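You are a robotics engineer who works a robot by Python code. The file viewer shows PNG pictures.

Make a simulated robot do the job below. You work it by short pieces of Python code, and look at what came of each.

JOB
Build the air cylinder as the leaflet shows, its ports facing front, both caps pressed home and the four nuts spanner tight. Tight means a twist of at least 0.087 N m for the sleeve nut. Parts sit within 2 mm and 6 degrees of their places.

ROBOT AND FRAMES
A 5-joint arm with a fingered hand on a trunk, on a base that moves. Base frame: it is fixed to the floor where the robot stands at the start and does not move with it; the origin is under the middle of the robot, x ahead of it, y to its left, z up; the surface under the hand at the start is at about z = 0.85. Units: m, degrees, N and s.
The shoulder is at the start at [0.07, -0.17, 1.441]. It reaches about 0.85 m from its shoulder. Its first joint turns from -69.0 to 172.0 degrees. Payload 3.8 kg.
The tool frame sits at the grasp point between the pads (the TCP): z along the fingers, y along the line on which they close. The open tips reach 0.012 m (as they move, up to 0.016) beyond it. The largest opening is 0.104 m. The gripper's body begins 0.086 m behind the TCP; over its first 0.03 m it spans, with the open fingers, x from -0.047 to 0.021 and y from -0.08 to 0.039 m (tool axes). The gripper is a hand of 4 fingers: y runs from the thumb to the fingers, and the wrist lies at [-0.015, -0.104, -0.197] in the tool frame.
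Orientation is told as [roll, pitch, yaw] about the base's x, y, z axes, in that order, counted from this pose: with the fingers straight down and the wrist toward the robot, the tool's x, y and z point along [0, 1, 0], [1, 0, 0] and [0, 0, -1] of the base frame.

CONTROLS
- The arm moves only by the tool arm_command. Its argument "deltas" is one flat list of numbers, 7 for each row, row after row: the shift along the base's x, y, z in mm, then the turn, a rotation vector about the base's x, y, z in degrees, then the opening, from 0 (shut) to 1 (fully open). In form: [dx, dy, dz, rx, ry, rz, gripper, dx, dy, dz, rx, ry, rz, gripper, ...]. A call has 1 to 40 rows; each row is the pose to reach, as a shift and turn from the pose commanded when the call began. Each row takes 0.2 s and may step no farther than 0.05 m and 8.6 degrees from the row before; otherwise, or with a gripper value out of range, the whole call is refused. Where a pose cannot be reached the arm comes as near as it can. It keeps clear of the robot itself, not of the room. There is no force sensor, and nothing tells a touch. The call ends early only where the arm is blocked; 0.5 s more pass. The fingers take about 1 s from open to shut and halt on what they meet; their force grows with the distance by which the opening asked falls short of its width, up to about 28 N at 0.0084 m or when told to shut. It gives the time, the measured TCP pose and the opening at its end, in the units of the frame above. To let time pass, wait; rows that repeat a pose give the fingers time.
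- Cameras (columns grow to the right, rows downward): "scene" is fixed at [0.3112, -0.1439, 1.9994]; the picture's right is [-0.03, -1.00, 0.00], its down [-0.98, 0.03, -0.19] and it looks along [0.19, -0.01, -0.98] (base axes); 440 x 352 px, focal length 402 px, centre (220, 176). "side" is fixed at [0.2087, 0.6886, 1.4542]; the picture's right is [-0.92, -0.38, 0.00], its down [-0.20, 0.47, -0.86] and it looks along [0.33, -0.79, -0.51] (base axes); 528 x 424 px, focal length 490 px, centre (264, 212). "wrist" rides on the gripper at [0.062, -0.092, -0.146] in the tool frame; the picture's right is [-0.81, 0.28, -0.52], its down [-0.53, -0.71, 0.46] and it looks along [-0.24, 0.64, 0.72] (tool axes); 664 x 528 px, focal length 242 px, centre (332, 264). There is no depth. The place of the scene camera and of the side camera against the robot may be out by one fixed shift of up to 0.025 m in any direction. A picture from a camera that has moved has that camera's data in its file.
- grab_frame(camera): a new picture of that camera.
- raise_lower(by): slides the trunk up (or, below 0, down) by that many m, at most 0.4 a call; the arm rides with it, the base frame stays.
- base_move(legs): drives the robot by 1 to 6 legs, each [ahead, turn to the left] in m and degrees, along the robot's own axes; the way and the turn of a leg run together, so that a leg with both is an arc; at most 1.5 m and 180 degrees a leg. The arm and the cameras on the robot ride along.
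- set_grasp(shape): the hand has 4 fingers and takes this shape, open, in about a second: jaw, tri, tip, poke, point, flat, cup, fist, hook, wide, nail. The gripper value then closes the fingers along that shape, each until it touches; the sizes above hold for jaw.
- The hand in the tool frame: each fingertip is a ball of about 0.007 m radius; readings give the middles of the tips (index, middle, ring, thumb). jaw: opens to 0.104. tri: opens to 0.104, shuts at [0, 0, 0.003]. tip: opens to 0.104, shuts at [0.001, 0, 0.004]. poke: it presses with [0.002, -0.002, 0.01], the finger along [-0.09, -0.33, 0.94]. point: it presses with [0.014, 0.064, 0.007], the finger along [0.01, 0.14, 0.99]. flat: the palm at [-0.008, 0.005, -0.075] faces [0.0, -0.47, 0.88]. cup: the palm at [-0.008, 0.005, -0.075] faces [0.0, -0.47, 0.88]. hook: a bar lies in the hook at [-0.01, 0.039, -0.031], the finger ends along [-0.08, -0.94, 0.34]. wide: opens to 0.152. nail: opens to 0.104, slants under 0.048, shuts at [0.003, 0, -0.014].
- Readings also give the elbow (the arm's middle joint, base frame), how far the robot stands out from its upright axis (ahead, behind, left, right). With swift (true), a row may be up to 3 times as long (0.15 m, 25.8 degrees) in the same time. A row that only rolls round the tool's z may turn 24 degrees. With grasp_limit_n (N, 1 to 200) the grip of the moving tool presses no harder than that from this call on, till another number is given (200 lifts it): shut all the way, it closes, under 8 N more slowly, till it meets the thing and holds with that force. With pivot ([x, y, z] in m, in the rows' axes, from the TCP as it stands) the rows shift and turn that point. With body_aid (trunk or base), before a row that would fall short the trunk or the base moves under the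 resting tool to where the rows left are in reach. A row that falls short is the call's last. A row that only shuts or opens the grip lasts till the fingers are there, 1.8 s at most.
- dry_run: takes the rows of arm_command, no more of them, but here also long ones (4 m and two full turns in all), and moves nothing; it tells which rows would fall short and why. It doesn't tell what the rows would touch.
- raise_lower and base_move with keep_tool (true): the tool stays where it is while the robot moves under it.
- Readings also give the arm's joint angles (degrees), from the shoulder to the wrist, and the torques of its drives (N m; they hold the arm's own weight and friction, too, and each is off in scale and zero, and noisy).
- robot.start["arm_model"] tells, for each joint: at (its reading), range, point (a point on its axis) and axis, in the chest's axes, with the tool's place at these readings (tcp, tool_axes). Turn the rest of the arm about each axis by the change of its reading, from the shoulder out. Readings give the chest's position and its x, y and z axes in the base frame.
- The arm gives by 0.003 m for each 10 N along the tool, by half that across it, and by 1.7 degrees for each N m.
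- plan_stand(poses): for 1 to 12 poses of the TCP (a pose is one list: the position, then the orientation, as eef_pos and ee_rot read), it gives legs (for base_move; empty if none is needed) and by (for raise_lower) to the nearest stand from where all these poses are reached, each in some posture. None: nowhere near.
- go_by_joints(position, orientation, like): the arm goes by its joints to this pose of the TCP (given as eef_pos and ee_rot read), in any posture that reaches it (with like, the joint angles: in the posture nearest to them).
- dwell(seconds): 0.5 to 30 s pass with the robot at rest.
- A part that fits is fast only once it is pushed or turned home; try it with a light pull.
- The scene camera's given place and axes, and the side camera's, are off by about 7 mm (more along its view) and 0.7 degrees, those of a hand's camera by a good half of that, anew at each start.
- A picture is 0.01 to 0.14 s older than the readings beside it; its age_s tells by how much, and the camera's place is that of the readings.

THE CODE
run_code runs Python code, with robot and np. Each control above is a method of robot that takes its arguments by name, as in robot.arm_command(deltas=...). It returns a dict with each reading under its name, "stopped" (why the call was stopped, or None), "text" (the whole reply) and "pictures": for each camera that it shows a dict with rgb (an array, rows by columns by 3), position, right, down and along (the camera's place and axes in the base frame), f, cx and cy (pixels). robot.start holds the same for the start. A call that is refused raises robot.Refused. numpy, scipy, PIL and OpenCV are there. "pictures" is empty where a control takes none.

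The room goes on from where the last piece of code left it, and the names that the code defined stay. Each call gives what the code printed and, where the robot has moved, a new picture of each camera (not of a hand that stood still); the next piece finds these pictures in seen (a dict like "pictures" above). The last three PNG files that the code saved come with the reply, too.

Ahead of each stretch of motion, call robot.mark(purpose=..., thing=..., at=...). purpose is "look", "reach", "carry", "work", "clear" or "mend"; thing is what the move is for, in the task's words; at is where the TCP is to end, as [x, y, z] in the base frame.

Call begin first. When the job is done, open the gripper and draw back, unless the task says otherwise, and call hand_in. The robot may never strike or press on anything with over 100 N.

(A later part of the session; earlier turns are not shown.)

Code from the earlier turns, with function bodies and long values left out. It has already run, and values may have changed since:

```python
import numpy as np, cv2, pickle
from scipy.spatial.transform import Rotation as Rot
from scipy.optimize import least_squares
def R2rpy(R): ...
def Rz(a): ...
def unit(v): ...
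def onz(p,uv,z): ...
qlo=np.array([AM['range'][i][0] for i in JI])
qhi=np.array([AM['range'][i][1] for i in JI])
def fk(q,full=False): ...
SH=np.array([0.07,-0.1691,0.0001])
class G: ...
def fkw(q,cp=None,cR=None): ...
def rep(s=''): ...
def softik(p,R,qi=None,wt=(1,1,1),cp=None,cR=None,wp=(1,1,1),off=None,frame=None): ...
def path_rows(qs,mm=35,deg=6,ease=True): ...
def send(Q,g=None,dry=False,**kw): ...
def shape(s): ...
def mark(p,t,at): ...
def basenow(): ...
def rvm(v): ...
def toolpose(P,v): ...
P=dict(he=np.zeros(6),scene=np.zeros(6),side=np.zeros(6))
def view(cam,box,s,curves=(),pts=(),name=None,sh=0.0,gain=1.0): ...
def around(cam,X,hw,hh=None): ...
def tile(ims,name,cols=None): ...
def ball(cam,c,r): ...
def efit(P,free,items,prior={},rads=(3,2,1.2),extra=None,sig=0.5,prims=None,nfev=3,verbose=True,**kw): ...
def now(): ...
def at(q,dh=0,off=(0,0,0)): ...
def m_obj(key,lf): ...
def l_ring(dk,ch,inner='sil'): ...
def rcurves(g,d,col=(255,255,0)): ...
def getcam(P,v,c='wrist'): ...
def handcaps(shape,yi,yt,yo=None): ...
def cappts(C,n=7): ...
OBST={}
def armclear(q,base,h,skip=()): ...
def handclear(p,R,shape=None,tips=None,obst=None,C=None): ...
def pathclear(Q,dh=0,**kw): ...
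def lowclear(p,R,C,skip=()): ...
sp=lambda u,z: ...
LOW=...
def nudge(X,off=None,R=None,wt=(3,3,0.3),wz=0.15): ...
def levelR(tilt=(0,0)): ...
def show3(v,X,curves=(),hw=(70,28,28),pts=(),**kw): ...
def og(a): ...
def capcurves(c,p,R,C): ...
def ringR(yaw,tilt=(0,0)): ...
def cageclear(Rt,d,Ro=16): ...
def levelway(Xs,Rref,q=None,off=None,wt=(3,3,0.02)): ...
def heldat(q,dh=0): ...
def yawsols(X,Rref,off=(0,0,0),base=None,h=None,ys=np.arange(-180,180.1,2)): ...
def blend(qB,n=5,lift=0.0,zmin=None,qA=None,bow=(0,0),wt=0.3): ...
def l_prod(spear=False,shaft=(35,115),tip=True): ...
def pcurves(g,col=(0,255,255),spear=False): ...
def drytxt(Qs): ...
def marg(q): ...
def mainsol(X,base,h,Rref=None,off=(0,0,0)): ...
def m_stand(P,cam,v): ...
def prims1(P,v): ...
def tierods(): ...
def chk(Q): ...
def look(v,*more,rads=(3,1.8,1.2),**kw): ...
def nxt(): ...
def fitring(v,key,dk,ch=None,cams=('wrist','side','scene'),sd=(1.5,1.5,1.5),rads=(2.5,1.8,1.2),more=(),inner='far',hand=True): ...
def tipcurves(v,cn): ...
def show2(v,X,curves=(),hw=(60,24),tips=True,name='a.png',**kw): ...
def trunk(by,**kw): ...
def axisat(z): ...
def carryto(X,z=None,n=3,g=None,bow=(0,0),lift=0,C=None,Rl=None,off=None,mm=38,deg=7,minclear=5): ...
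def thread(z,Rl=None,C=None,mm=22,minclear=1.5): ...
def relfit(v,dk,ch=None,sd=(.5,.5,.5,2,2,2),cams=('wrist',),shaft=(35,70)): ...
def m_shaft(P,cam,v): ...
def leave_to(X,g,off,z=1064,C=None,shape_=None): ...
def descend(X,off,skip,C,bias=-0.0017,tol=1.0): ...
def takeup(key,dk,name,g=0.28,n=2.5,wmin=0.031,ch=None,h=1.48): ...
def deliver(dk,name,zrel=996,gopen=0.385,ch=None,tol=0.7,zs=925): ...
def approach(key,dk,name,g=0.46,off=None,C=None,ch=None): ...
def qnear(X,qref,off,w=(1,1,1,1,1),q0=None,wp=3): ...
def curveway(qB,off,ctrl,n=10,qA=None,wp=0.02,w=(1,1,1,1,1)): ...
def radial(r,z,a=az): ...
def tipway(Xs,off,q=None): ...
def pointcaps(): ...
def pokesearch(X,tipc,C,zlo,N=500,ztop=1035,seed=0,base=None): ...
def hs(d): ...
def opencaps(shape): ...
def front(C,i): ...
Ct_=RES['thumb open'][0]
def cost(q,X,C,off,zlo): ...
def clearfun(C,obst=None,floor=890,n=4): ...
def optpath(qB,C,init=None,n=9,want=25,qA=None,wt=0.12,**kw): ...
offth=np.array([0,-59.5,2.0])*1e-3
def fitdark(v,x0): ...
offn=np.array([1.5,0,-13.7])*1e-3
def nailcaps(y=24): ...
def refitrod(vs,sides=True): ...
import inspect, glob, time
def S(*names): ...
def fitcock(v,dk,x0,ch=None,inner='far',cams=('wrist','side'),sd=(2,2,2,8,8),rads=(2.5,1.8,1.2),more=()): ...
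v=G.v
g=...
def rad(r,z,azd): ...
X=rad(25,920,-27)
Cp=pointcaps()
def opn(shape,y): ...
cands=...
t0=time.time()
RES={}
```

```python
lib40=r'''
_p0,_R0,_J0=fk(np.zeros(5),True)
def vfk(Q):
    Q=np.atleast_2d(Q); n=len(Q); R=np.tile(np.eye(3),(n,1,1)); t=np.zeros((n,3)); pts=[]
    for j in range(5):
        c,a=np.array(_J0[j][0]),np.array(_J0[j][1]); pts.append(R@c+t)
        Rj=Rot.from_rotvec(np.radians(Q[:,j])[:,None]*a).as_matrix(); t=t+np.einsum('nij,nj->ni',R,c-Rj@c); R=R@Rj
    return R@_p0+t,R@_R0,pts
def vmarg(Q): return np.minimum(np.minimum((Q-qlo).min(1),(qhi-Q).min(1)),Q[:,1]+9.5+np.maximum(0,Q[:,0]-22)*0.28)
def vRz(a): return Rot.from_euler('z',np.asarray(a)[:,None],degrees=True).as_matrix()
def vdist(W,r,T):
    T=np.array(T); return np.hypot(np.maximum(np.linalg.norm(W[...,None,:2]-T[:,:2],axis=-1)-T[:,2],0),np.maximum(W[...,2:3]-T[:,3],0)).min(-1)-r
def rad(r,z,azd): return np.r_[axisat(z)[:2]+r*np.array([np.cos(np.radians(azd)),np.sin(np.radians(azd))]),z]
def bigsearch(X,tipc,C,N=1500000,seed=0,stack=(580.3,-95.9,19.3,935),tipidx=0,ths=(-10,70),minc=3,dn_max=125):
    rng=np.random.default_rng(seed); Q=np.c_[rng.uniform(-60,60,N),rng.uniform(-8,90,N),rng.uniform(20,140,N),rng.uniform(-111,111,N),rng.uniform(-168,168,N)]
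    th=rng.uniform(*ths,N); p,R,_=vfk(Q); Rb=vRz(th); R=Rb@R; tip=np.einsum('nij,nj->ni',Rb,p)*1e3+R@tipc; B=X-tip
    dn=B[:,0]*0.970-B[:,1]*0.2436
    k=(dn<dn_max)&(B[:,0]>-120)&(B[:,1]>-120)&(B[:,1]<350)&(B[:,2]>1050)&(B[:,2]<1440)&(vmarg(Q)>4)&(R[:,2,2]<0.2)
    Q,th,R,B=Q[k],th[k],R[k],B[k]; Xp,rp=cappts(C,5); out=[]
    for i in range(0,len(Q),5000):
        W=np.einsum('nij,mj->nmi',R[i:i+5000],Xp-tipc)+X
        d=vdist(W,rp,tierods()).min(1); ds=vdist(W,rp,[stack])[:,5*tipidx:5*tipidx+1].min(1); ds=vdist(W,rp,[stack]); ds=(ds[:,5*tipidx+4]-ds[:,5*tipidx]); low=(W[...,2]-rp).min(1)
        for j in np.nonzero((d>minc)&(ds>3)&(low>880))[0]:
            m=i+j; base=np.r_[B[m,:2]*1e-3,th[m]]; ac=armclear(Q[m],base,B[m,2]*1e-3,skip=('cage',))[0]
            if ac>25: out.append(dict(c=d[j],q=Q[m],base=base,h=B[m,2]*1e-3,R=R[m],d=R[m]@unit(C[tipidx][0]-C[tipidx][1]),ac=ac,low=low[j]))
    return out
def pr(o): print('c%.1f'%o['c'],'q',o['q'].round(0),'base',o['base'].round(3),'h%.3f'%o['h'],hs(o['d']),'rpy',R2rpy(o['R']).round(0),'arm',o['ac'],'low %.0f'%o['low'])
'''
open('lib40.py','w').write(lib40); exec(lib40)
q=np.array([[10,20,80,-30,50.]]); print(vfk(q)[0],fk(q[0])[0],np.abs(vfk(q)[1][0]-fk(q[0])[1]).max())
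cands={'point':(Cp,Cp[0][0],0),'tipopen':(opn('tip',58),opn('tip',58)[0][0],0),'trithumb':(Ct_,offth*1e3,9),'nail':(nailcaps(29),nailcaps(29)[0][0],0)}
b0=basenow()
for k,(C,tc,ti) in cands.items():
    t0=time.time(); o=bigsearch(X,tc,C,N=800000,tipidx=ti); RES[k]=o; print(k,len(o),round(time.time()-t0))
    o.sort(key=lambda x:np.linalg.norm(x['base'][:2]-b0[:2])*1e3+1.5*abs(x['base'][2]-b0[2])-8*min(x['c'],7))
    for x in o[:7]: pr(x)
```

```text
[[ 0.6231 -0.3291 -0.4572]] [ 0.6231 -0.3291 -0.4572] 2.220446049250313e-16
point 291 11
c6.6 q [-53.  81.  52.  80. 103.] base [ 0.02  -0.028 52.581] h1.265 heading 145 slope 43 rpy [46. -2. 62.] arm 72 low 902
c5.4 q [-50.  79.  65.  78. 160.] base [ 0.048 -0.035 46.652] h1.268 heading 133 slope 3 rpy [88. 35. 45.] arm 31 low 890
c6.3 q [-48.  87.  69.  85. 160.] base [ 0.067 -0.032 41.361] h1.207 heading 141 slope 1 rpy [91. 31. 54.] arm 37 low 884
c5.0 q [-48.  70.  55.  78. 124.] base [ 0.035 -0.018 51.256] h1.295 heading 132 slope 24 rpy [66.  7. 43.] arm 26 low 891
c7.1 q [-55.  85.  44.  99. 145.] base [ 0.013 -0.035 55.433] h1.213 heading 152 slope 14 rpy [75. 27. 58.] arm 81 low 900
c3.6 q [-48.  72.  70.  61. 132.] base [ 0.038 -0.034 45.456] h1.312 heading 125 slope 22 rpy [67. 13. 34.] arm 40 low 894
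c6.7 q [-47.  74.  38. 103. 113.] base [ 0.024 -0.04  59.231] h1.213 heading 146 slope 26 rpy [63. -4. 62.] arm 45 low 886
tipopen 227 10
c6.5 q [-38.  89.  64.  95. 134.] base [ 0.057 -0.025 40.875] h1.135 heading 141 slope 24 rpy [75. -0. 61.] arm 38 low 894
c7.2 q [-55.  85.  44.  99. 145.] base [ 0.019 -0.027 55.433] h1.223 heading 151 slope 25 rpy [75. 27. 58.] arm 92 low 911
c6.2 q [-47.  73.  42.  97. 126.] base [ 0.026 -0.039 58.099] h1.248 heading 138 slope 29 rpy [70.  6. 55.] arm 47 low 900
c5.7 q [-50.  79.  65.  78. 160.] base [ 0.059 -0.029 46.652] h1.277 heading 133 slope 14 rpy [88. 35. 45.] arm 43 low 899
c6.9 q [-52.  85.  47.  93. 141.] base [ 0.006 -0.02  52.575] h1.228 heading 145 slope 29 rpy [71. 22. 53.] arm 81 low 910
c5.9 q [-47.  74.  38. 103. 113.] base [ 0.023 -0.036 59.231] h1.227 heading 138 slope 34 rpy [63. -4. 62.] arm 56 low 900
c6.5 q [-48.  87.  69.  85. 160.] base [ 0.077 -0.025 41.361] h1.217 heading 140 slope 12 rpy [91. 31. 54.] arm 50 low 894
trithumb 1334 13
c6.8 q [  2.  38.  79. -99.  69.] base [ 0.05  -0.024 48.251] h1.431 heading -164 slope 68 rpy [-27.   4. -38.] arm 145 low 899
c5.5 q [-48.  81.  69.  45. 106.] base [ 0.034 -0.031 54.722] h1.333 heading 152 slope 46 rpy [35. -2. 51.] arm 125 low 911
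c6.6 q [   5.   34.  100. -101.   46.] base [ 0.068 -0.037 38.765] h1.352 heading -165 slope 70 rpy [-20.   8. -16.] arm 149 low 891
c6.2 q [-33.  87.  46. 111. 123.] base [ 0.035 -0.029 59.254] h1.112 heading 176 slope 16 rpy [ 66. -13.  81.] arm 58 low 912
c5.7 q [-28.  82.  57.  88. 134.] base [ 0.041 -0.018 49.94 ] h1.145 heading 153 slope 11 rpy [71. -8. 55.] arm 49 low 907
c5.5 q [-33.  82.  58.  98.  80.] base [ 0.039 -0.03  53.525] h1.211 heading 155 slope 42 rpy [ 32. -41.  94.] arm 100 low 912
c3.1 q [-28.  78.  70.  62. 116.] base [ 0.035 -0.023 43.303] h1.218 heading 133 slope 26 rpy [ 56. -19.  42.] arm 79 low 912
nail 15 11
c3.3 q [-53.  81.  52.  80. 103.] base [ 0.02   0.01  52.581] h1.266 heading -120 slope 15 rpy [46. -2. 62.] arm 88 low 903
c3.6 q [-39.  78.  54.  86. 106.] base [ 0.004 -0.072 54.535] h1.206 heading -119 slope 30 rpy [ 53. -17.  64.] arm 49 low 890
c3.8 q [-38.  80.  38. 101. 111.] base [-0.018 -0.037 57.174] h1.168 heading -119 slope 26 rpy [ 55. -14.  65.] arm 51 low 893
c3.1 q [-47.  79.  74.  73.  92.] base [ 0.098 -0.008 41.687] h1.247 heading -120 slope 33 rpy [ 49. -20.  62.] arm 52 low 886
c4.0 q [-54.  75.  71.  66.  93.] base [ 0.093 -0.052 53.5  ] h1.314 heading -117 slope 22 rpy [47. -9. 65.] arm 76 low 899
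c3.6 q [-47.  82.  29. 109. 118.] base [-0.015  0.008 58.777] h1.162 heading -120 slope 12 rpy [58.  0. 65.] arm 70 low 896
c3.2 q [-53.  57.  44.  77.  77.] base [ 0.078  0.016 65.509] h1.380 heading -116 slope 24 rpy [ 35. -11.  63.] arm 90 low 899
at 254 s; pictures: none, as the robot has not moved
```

```python
lib41=r'''
def widecaps(tip=(0,-84,-13)):
    C=handcaps('jaw',59,-59); A=lambda *a:np.array(a,float); b=A(0,-23,-85); t=np.array(tip,float); u=unit(b-t)
    for i,(xt,xm) in enumerate(((6,13),(-11,-11),(-27.5,-35))):
        M=A(xm,32,-75); T=A(xt,85,-13); C[3*i:3*i+3]=[(T,T+.17*(M-T),7),(T+.17*(M-T),T+.45*(M-T),8),(T+.45*(M-T),M,9)]
    C[9:12]=[(t,t+17*u,7.5),(t+17*u,t+50*u,9),(t+50*u,b,17)]
    return C
def fixsearch(X,tipc,C,tipidx,N=600,seed=0,base=None,box=((-8,80),(-112,90),(-168,168)),minc=2,stack=(580.3,-95.9,19.3,935)):
    rng=np.random.default_rng(seed); out=[]; Xp,rp=cappts(C); base=basenow() if base is None else base; cR=Rz(base[2]); tc=np.array(tipc)*1e-3
    for i in range(N):
        q=np.r_[rng.uniform(-40,30),rng.uniform(*box[0]),rng.uniform(60,120),rng.uniform(*box[1]),rng.uniform(*box[2])]
        def f(x):
            p,R=fk(np.r_[x[0],q[1],x[1],q[3:]]); return ((cR@(p+R@tc))[:2]+base[:2])*1e3-X[:2]
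        s=least_squares(f,[q[0],q[2]],max_nfev=12)
        if s.cost>0.01: continue
        q[0],q[2]=s.x
        if marg(q)<4: continue
        p,R=fk(q); R=cR@R; h=X[2]*1e-3-(cR@p+R@tc)[2]
        if h>1.485 or h<1.05: continue
        W=(Xp-tipc)@R.T+X; d=vdist(W,rp,tierods()); rest=np.ones(len(d),bool); rest[7*tipidx:7*tipidx+7]=False
        if d.min()<minc: continue
        ac=armclear(q,base,h,skip=('cage',))[0]; low=(W[:,2]-rp).min()
        if ac<15 or low<880: continue
        out.append(dict(c=d[rest].min(),c0=d.min(),q=q,base=base,h=h,R=R,d=R@unit(C[tipidx][0]-C[tipidx][1]),ac=ac,low=low))
    return out
'''
open('lib41.py','w').write(lib41); exec(lib41)
Cw=widecaps(); o=fixsearch(X,Cw[9][0],Cw,9,N=900,box=((10,60),(-111,-50),(20,120))); print(len(o)); o.sort(key=lambda x:-x['c']); RES['wide']=o
for x in o[:14]: pr(x)
cs=getcam(P,G.v,'side'); cc=getcam(P,G.v,'scene')
for u in ((130,173),(176,191),(160,170)): print('side',u,onz(cs,u,0.852))
for u in ((256,74),(395,106),(272,0)): print('scene',u,onz(cc,u,0.86))
```

```text
63
c11.2 q [ 11.  34.  87. -89.  42.] base [ 0.032 -0.027 36.87 ] h1.352 heading -179 slope 41 rpy [-17.   6. -16.] arm 140 low 894
c10.9 q [ 16.  33.  90. -97.  29.] base [ 0.032 -0.027 36.87 ] h1.308 heading -167 slope 36 rpy [-23.  10.  -8.] arm 120 low 882
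c10.6 q [  15.   38.   93. -108.   52.] base [ 0.032 -0.027 36.87 ] h1.287 heading 167 slope 42 rpy [-18.   5. -32.] arm 112 low 898
c10.2 q [ 11.  30.  71. -76.  56.] base [ 0.032 -0.027 36.87 ] h1.440 heading 163 slope 41 rpy [-11.   8. -27.] arm 140 low 889
c9.8 q [ 14.  34.  91. -95.  36.] base [ 0.032 -0.027 36.87 ] h1.316 heading -172 slope 39 rpy [-20.   7. -12.] arm 127 low 890
c9.7 q [  14.   36.   87. -104.   58.] base [ 0.032 -0.027 36.87 ] h1.326 heading 160 slope 41 rpy [-17.   6. -37.] arm 140 low 893
c9.6 q [ 13.  36.  93. -97.  41.] base [ 0.032 -0.027 36.87 ] h1.308 heading -178 slope 42 rpy [-19.   5. -17.] arm 123 low 896
c9.5 q [ 13.  31.  71. -85.  60.] base [ 0.032 -0.027 36.87 ] h1.421 heading 157 slope 38 rpy [-14.  10. -36.] arm 138 low 883
c9.0 q [ 10.  31.  73. -79.  62.] base [ 0.032 -0.027 36.87 ] h1.435 heading 157 slope 42 rpy [ -9.   7. -33.] arm 141 low 891
c8.4 q [ 11.  27.  68. -61.  34.] base [ 0.032 -0.027 36.87 ] h1.464 heading -170 slope 42 rpy [-13.   7.  -3.] arm 141 low 892
c8.0 q [ 10.  32.  84. -80.  38.] base [ 0.032 -0.027 36.87 ] h1.381 heading -173 slope 42 rpy [-16.   5.  -9.] arm 141 low 896
c8.0 q [  13.   39.   94. -110.   63.] base [ 0.032 -0.027 36.87 ] h1.293 heading 155 slope 45 rpy [-15.   2. -42.] arm 119 low 905
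c7.4 q [  9.  32.  80. -77.  46.] base [ 0.032 -0.027 36.87 ] h1.409 heading 178 slope 43 rpy [-12.   5. -15.] arm 142 low 896
c7.2 q [ 11.  30.  82. -77.  29.] base [ 0.032 -0.027 36.87 ] h1.390 heading -163 slope 39 rpy [-18.   8.  -1.] arm 138 low 889
side (130, 173) [ 1.0225 -0.3162  0.852 ]
side (176, 191) [ 0.8465 -0.2714  0.852 ]
side (160, 170) [ 0.9546 -0.3634  0.852 ]
scene (256, 74) [ 0.8401 -0.2674  0.86  ]
scene (395, 106) [ 0.7225 -0.6822  0.86  ]
scene (272, 0) [ 1.0913 -0.3307  0.86  ]
at 254 s; pictures: none, as the robot has not moved
```

```python
offw=np.array([0,-84,-13.])*1e-3
Xs=rad(32,921,-24); qr=np.array([11,34,87,-90,43.]); hh=1.352
def qat(X,qref,off,h,**kw):
    return qnear(np.array(X)+[0,0,(G.hc-h)*1e3],qref,off,**kw)
qB=qat(Xs,qr,offw,hh); print(qB,at(qB,0,offw),R2rpy(fkw(qB)[1]))
Cn0=nailcaps(30); W=optpath(qB,Cn0,want=20); Q=path_rows(W,mm=35,deg=7); print(len(Q)); pathclear(Q,C=Cn0); print(chk(Q))
cf=clearfun(Cn0); print([round(cf(q).min(),1) for q in Q]); print(np.array([at(q,0,offn) for q in Q])*1e3)
for dh in (0,-0.05,-0.1,hh-G.hc): print(dh,handclear(at(qB,dh),G.dR@fkw(qB)[1],C=Cw))
```

```text
[ 12.0511  33.9262  86.0461 -88.1368  43.6837] [ 0.6096 -0.1089  1.049 ] [-15.7988   5.0396 -17.0529]
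7
hand (9.0, 5, 4) low 1031.5 arm (87, 'wrist', 'cage')
True
[np.float64(9.0), np.float64(20.5), np.float64(24.8), np.float64(23.4), np.float64(23.6), np.float64(40.8), np.float64(50.5)]
[[ 580.8118 -101.1954 1049.767 ]
 [ 580.3309 -110.53   1061.1192]
 [ 591.804  -120.9134 1072.2746]
 [ 623.2119 -128.3917 1069.0992]
 [ 654.4662 -130.8749 1057.4273]
 [ 679.4034 -131.7071 1046.567 ]
 [ 690.0418 -131.9354 1041.8225]]
0 ((18.7, 5, 9), 1025.4)
-0.05 ((8.9, 3, 9), 975.4)
-0.1 ((8.9, 3, 9), 925.4)
-0.1279999999999999 ((8.9, 3, 9), 897.4)
at 254 s; pictures: scene, wrist, side
```

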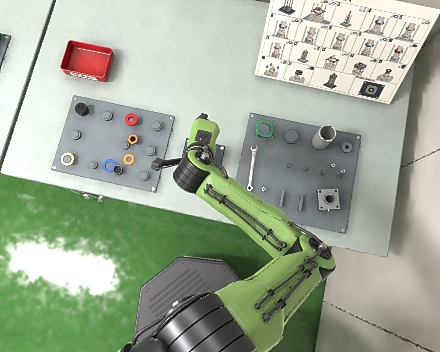

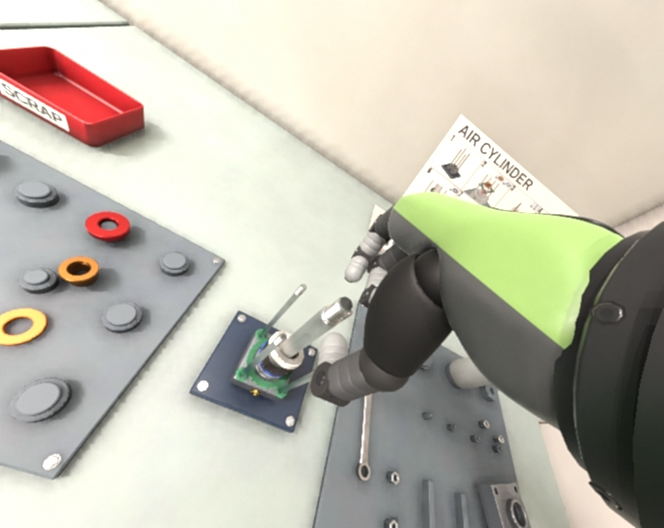

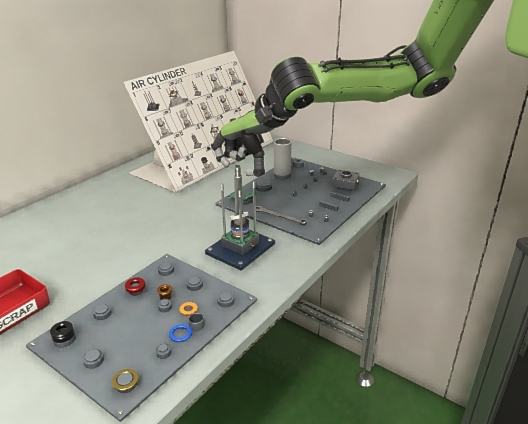

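```python
mark('mend','white ring',at(qB,hh-G.hc)); send(Q); shape('wide'); print(G.tips*1e3)
v=look(nxt(),m_shaft); rep()
p,R=toolpose(P,v); ims=[]
for cn,hw in (('side',75),('wrist',160)):
    c=getcam(P,v,cn); ims.append(view(c,around(c,p+R@np.array([0,-0.04,-0.06]),hw),380/hw,curves=capcurves(c,p,R,Cw)+tipcurves(v,cn)))
tile(ims,'a.png')
```

```text
[[  6.1  80.3 -13.9]
 [-10.8  81.1 -12.3]
 [-27.9  79.1 -14.6]
 [ -0.1 -83.  -13. ]]
n 199 med|r| 0.15
s120 [-0.63 -0.56 -0.22 -0.03  0.03  0.01] +- [0.09 0.1  0.17 0.03 0.03 0.03]
corr mm [-1.53 -2.51  1.35] deg [-0.2  -0.01  0.15]
 t256.5 p [ 0.6877 -0.1371  1.0293] rpy [-16.    5.  -16.9] w0.1509 h1.4800 base [ 0.0288 -0.0272 37.    ] | meas-model mm [-0.5 -2.2  2. ] deg [-0.2  0.   0.2]
at 256 s; pictures: scene, wrist, side, a.png
```

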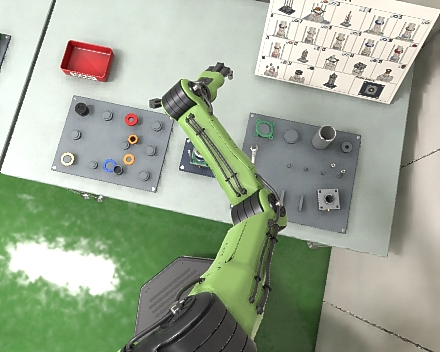

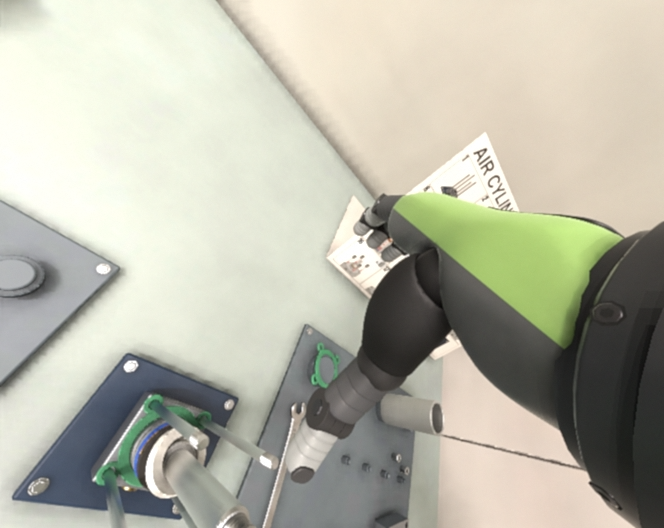

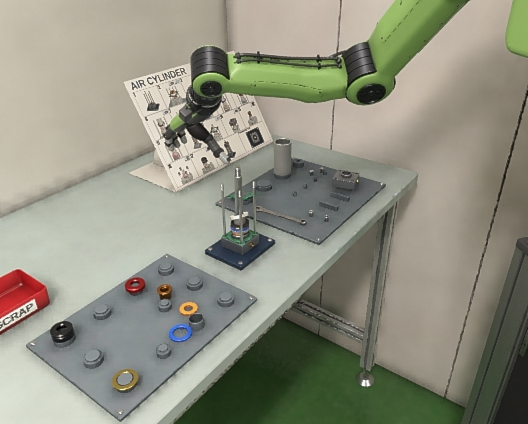

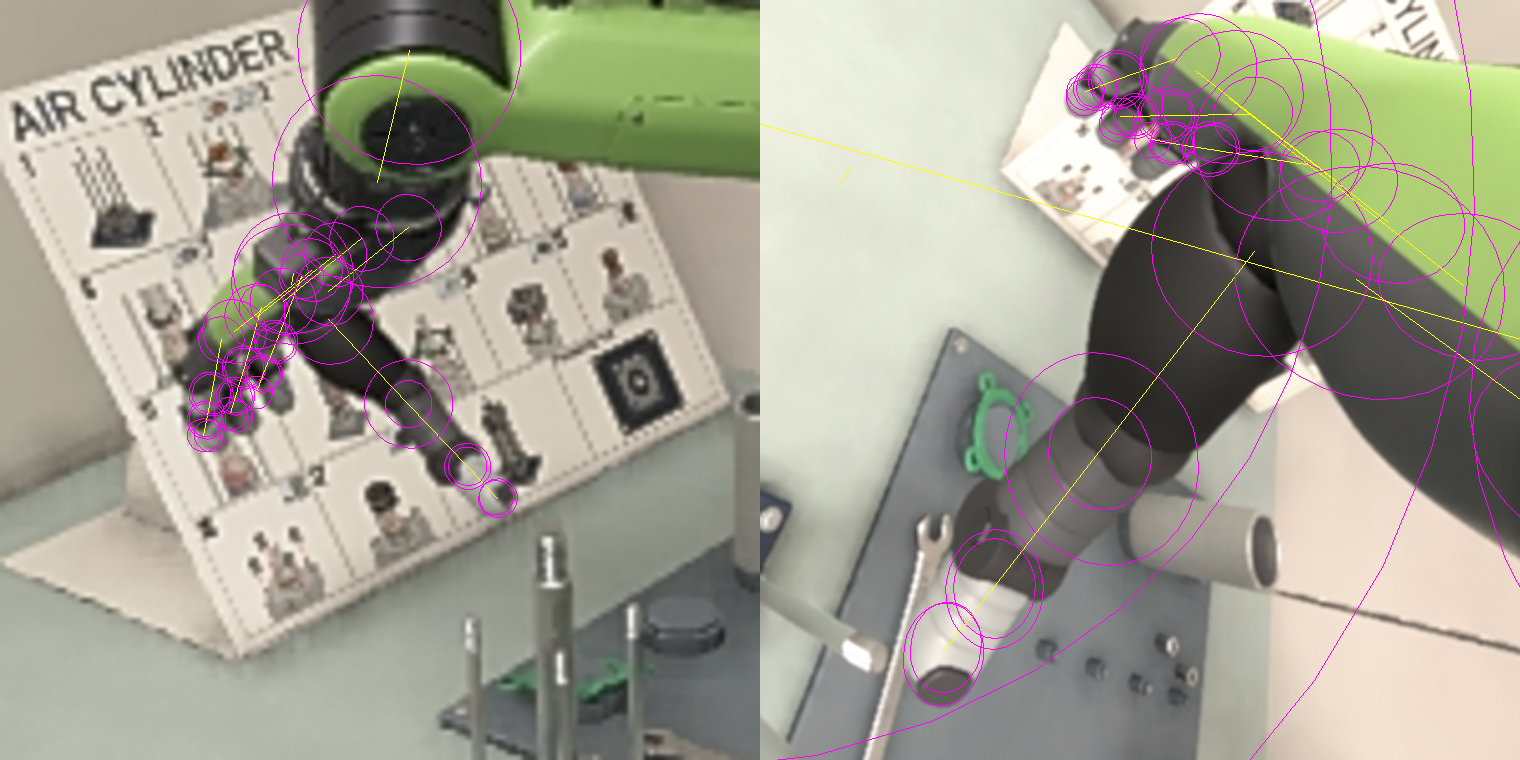

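```python
def armpts(q,h=None,base=None):
    base=basenow() if base is None else base; h=G.hc if h is None else h
    p,R,J=fk(q,True); Rb=Rz(base[2]); o=np.array([base[0],base[1],h]); w=lambda x:(Rb@x+o)*1e3
    return w(SH),w(J[2][0]),w(J[3][0]),w(J[4][0])
Sh,E,Wp,W5=armpts(G.q); print(Sh,E,Wp,W5,G.r['elbow'])
def foreclear(q,h,base=None):
    Sh,E,Wp,W5=armpts(q,h,base); X=E+np.linspace(0,1,41)[:,None]*(Wp-E); d=vdist(X,0,tierods()); return d.min().round(1),d.argmin()/40
print(foreclear(G.q,1.352))
c=getcam(P,v,'side'); cv=[ball(c,(E+t*(Wp-E))*1e-3,0.04) for t in np.linspace(0,1,7)]
c2=getcam(P,v,'scene'); cv2_=[ball(c2,(E+t*(Wp-E))*1e-3,0.04) for t in np.linspace(0,1,7)]
tile([view(c,(170,20,420,190),3,curves=cv),view(c2,(140,60,310,240),3,curves=cv2_)],'a.png')
```

```text
[ 189.6243 -120.7879 1480.1   ] [ 373.6208 -219.7563 1210.7567] [ 616.5737  -71.8405 1229.6236] [ 640.9732  -91.9077 1184.6258] [0.3708, -0.221, 1.2124]
(np.float64(51.8), np.float64(0.825))
at 256 s; pictures: a.png
```

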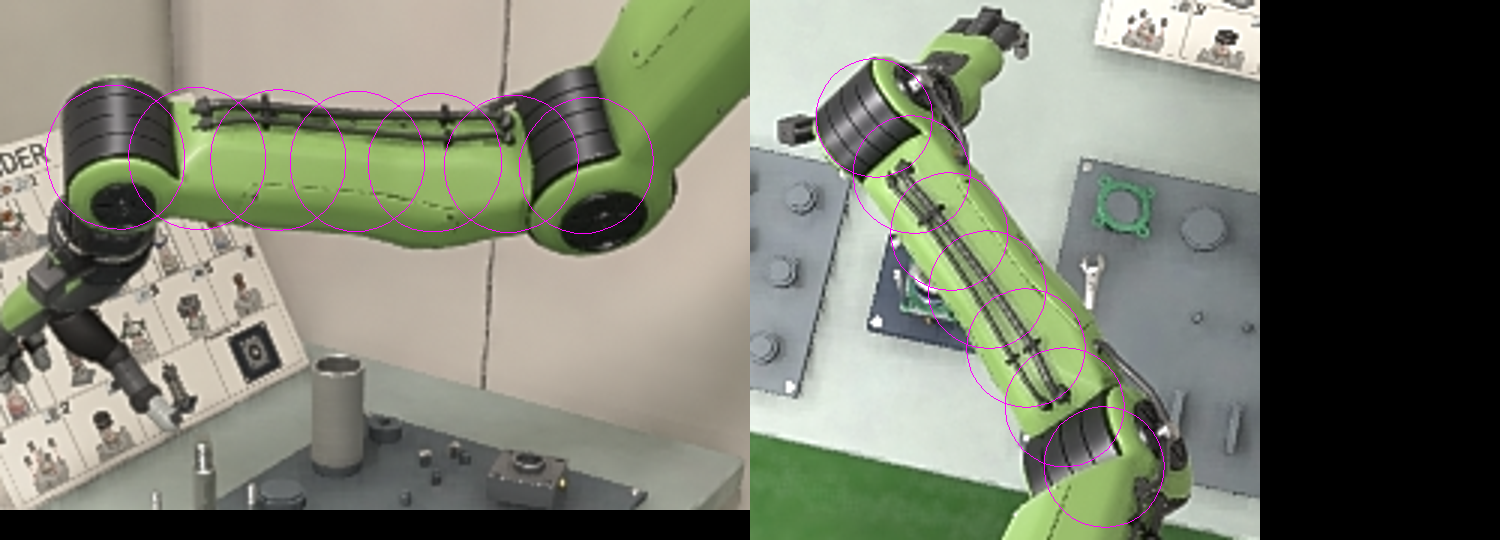

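```python
offw=G.tips[3].copy(); Cw=widecaps(offw*1e3)
def polar(X):
    d=X[:2]-axisat(X[2])[:2]; return np.array([np.hypot(*d),np.degrees(np.arctan2(d[1],d[0])),X[2]])
T=at(G.q,0,offw)*1e3; print(T,polar(T)); dh=(922-T[2])*1e-3
print(handclear(at(G.q,dh),now()[1],C=Cw),lowclear(at(G.q,dh),now()[1],Cw),foreclear(G.q,G.hc+dh))
trunk(dh); v=look(nxt(),m_shaft); rep(); T=at(G.q,0,offw)*1e3; print(polar(T))
g=fitcock(v,'d_white2',P['t5'],sd=(1,1,1,4,4))
show2(v,axisat(925),rcurves(g,P['d_white2'],(255,0,255)),hw=(60,26),name='b.png')
```

```text
[ 609.5721 -110.312  1048.3717] [  32.8719  -26.134  1048.3717]
((7.9, 3, 9), 898.8) [(24.6, 'block', 9), (46.8, 'table', 0)] (np.float64(53.5), np.float64(0.825))
n 91 med|r| 0.12
s121 [-0.48  0.65  0.24  0.12  0.15  0.07] +- [0.05 0.07 0.19 0.04 0.05 0.03]
corr mm [-0.84 -0.72  3.59] deg [ 0.07  0.16 -0.23]
 t258.5 p [ 0.6877 -0.1361  0.9041] rpy [-15.9   5.  -17.4] w0.1505 h1.3536 base [ 0.0288 -0.0272 37.    ] | meas-model mm [-0.4 -1.2  3.1] deg [-0.1 -0.  -0.3]
[ 32.5348 -21.9775 924.5927]
n 33 med|r| 0.10
[581.8 -96.8 933.5  15.2  22.3] tilt 27.0 low az -34 off [ 1.5 -0.9]
at 258 s; pictures: scene, wrist, side, b.png
```

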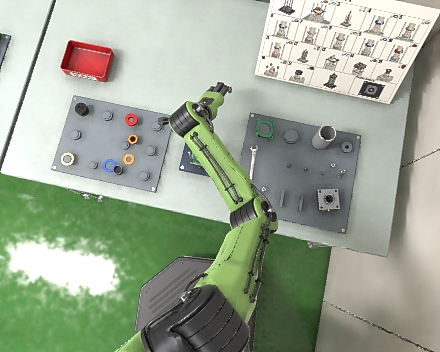

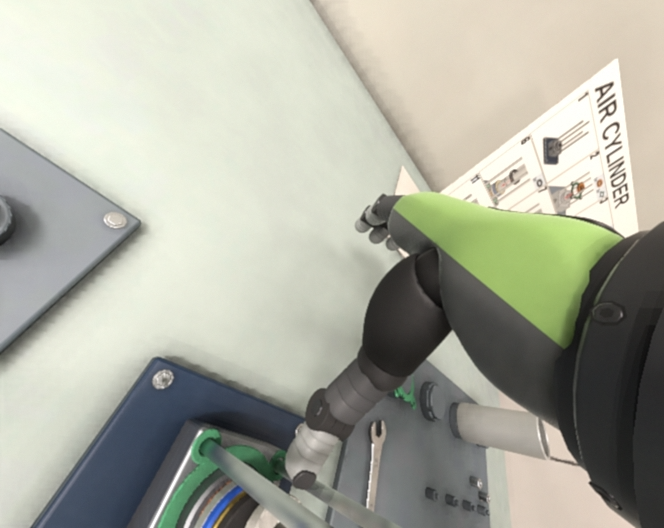

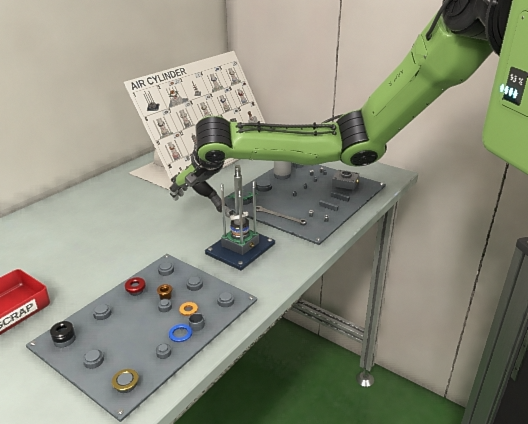

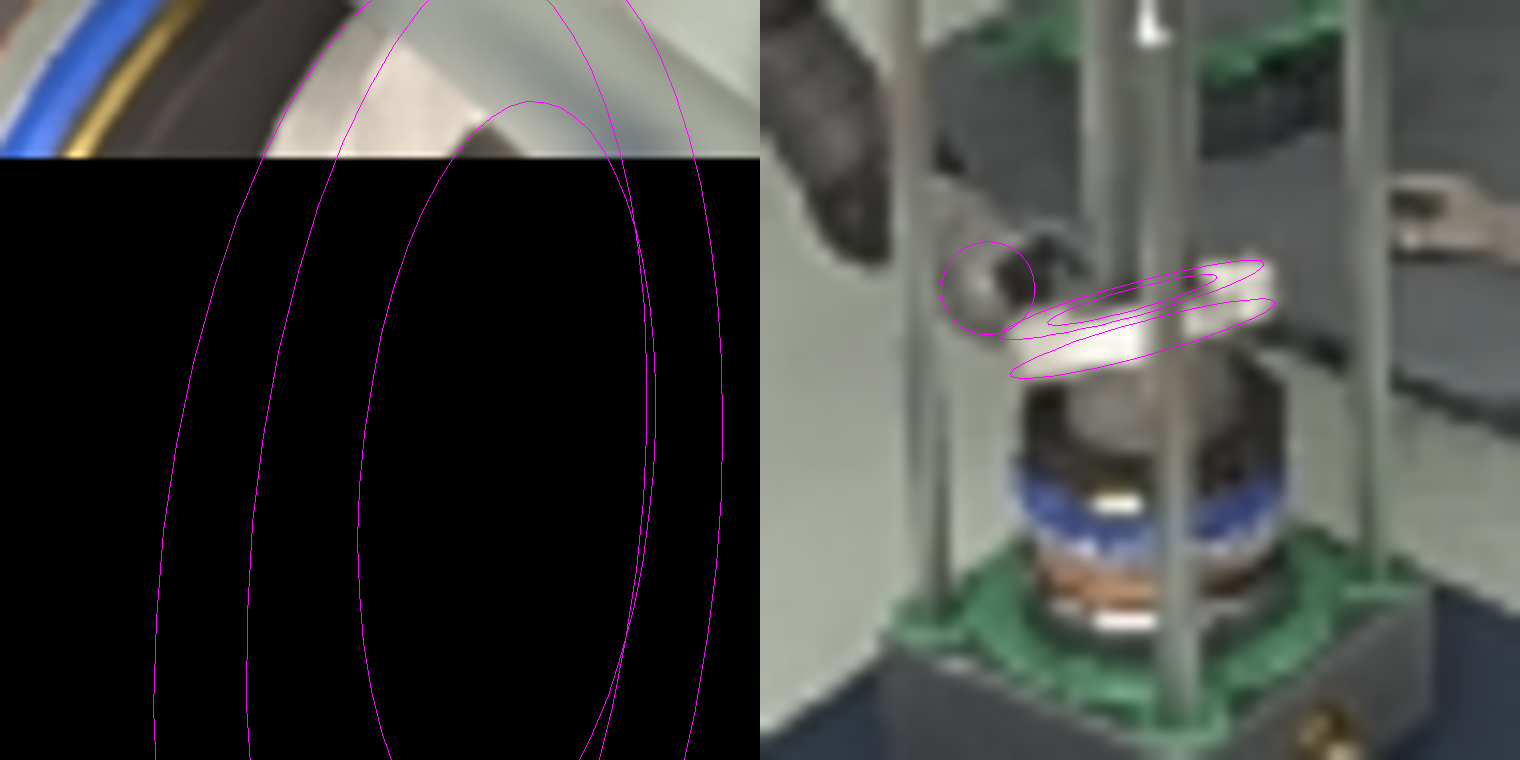

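```python
def pokeway(pts,off):
    W=[]; q=G.q
    for r,z,a in pts:
        R=now()[1]; q=softik(rad(r,z,a)*1e-3-G.dp,G.dR.T@R,qi=q,wt=(1,1,1),wp=(10,10,10),off=off); W.append(q)
    return W
W=pokeway([(30,921.8,-26),(27.5,921.3,-28),(26.0,921.5,-28)],offw)
for q in W: print(q.round(1),polar(at(q,0,offw)*1e3).round(1),handclear(at(q),G.dR@fkw(q)[1],C=Cw),foreclear(q,G.hc))
send(W); v=look(nxt(),m_shaft); print(polar(at(G.q,0,offw)*1e3),G.tips[3]*1e3)
g=fitcock(v,'d_white2',P['t5'],sd=(1,1,1,4,4))
def showp(v,g,dk,name='b.png'):
    c=getcam(P,v,'wrist'); c2=getcam(P,v,'side'); cv=rcurves(g,P[dk],(255,0,255))
    tile([view(c,(220,408,360,528),5.4,curves=cv+tipcurves(v,'wrist')),view(c2,around(c2,axisat(925)*1e-3,26),380/26,curves=cv+tipcurves(v,'side'))],name)
showp(v,g,'d_white2')
```

```text
[ 11.4  33.9  86.5 -88.   44. ] [ 30.  -25.4 922. ] ((7.7, 3, 9), 898.1) (np.float64(51.3), np.float64(0.825))
[ 10.9  33.9  87.1 -88.2  44.3] [ 27.5 -27.3 921.5] ((6.4, 3, 9), 897.6) (np.float64(51.0), np.float64(0.825))
[ 10.8  33.8  87.4 -88.4  44.4] [ 26.  -27.3 921.7] ((6.5, 3, 9), 897.7) (np.float64(51.2), np.float64(0.85))
n 95 med|r| 0.12
s122 [-0.49  0.46  0.43  0.1   0.02  0.07] +- [0.06 0.06 0.17 0.03 0.04 0.03]
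corr mm [-1.03 -0.86  2.59] deg [ 0.05  0.05 -0.22]
[ 25.8618 -27.7877 920.5909] [ -0.1 -84.4 -14.6]
n 39 med|r| 0.12
[580.6 -96.4 932.6   7.9  15.9] tilt 17.8 low az -26 off [ 0.3 -0.5]
at 259 s; pictures: scene, wrist, side, b.png
```

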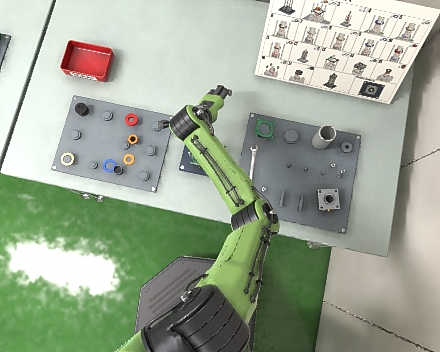

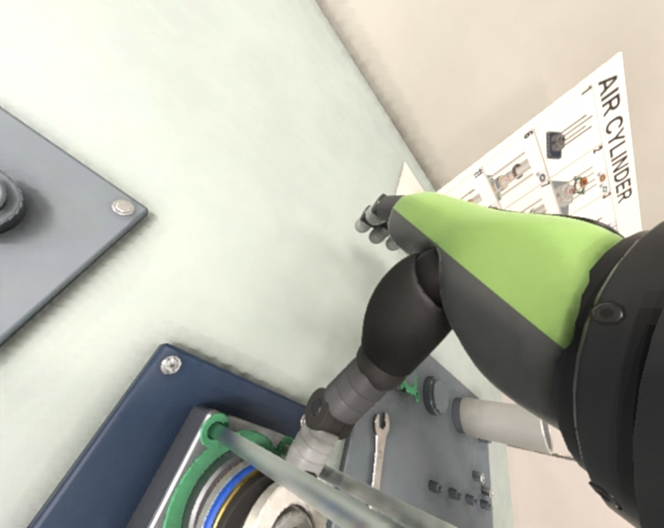

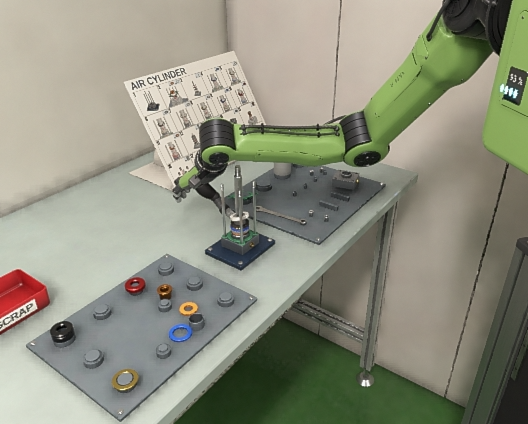

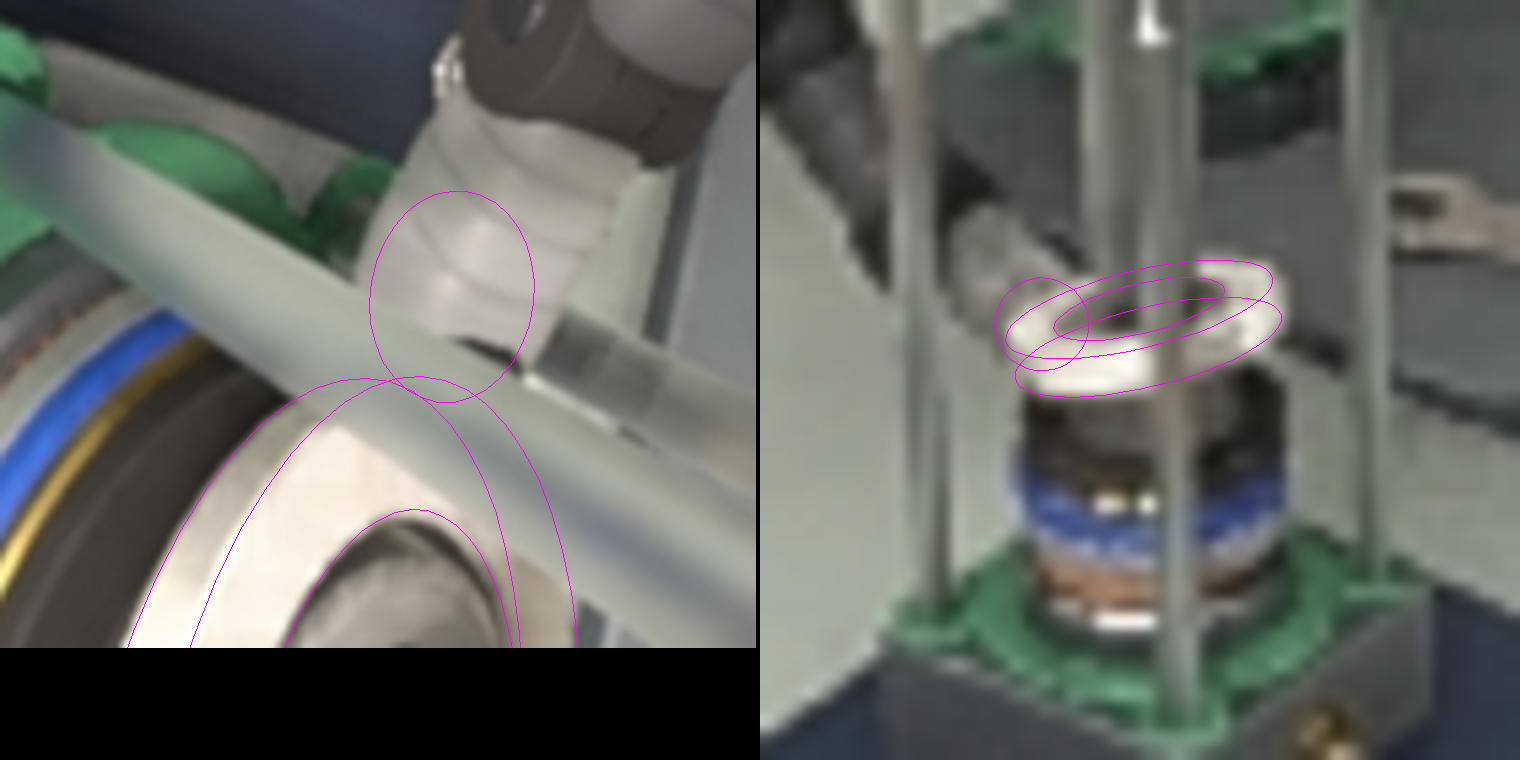

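```python
W=pokeway([(25.8,922.5,-28),(25.7,924.2,-28),(25.6,925.8,-28)],offw)
send(W); v=look(nxt(),m_shaft); print(polar(at(G.q,0,offw)*1e3),G.tips[3]*1e3)
g=fitcock(v,'d_white2',[580.3,-96,930,0,0],sd=(1,1,3,8,8),rads=(4,3,2,1.2))
showp(v,g,'d_white2')
```

```text
n 102 med|r| 0.22
s123 [-0.1  -0.8  -0.31  0.05 -0.16  0.03] +- [0.05 0.06 0.17 0.03 0.04 0.03]
corr mm [-1.92 -2.65  1.69] deg [-0.02 -0.17 -0.31]
[ 25.5751 -31.5339 924.6636] [ -0.1 -84.4 -14.6]
n 41 med|r| 0.22
[578.6 -96.2 927.6 -11.  -16.3] tilt 19.6 low az 146 off [-1.7 -0.3]
at 261 s; pictures: scene, wrist, side, b.png
```

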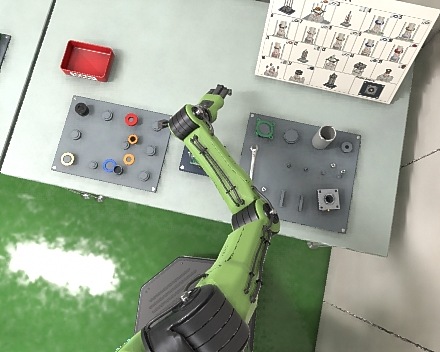

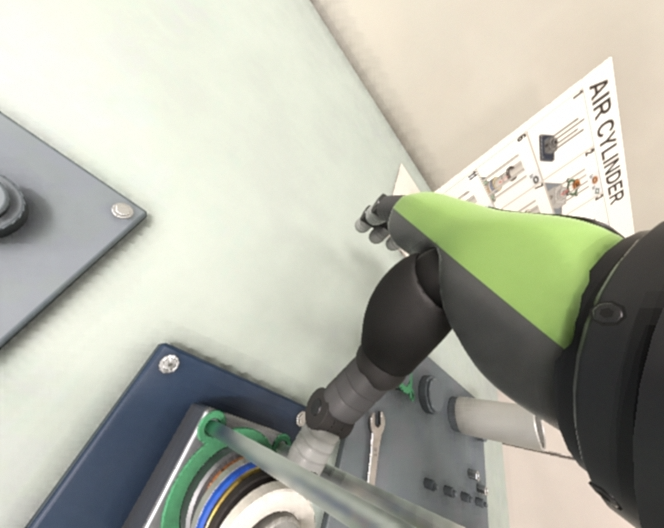

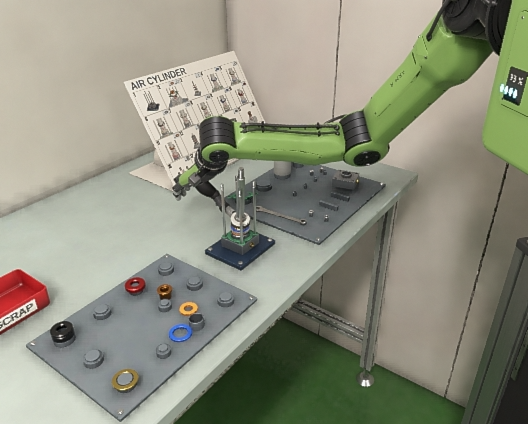

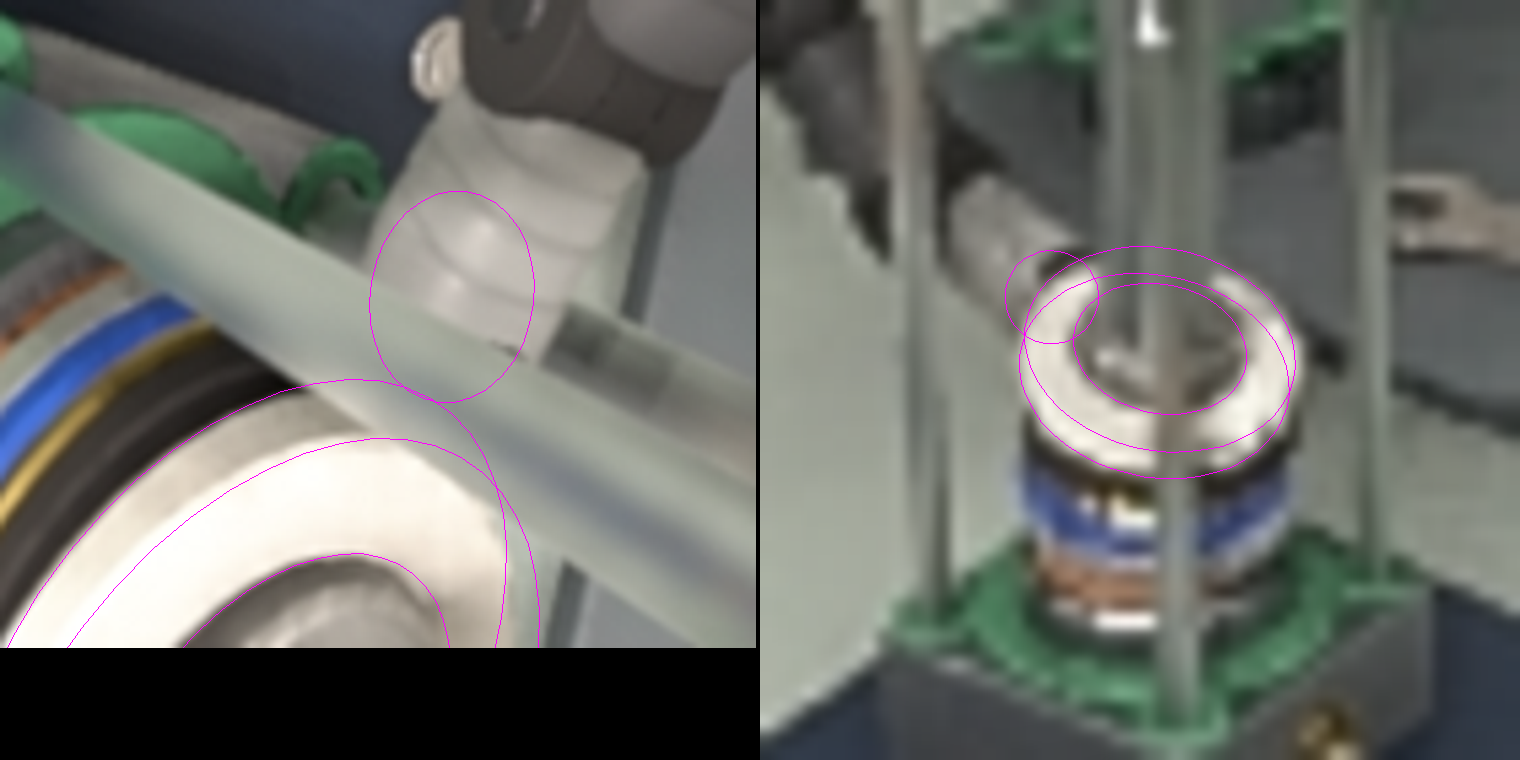

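```python
W=pokeway([(26.6,923.2,-30),(27.8,922.0,-29),(30,921.5,-28),(33,922,-26)],offw)
send(W); v=look(nxt()); print(polar(at(G.q,0,offw)*1e3),G.tips[3]*1e3)
g=fitcock(v,'d_white2',[580.3,-96,923,0,0],sd=(1,1,3,8,8),rads=(3,2,1.2))
showp(v,g,'d_white2')
```

```text
n 96 med|r| 0.12
s124 [0.38 0.29 0.55 0.13 0.08 0.1 ] +- [0.05 0.06 0.18 0.04 0.04 0.03]
corr mm [-1.59 -0.81  2.24] deg [ 0.05  0.13 -0.26]
[ 32.5663 -22.1533 922.7607] [  0.5 -85.  -16.2]
n 30 med|r| 0.15
[580.6 -95.8 923.1  -0.5   0.4] tilt 0.6 low az 48 off [0.3 0.1]
at 262 s; pictures: scene, wrist, side, b.png
```

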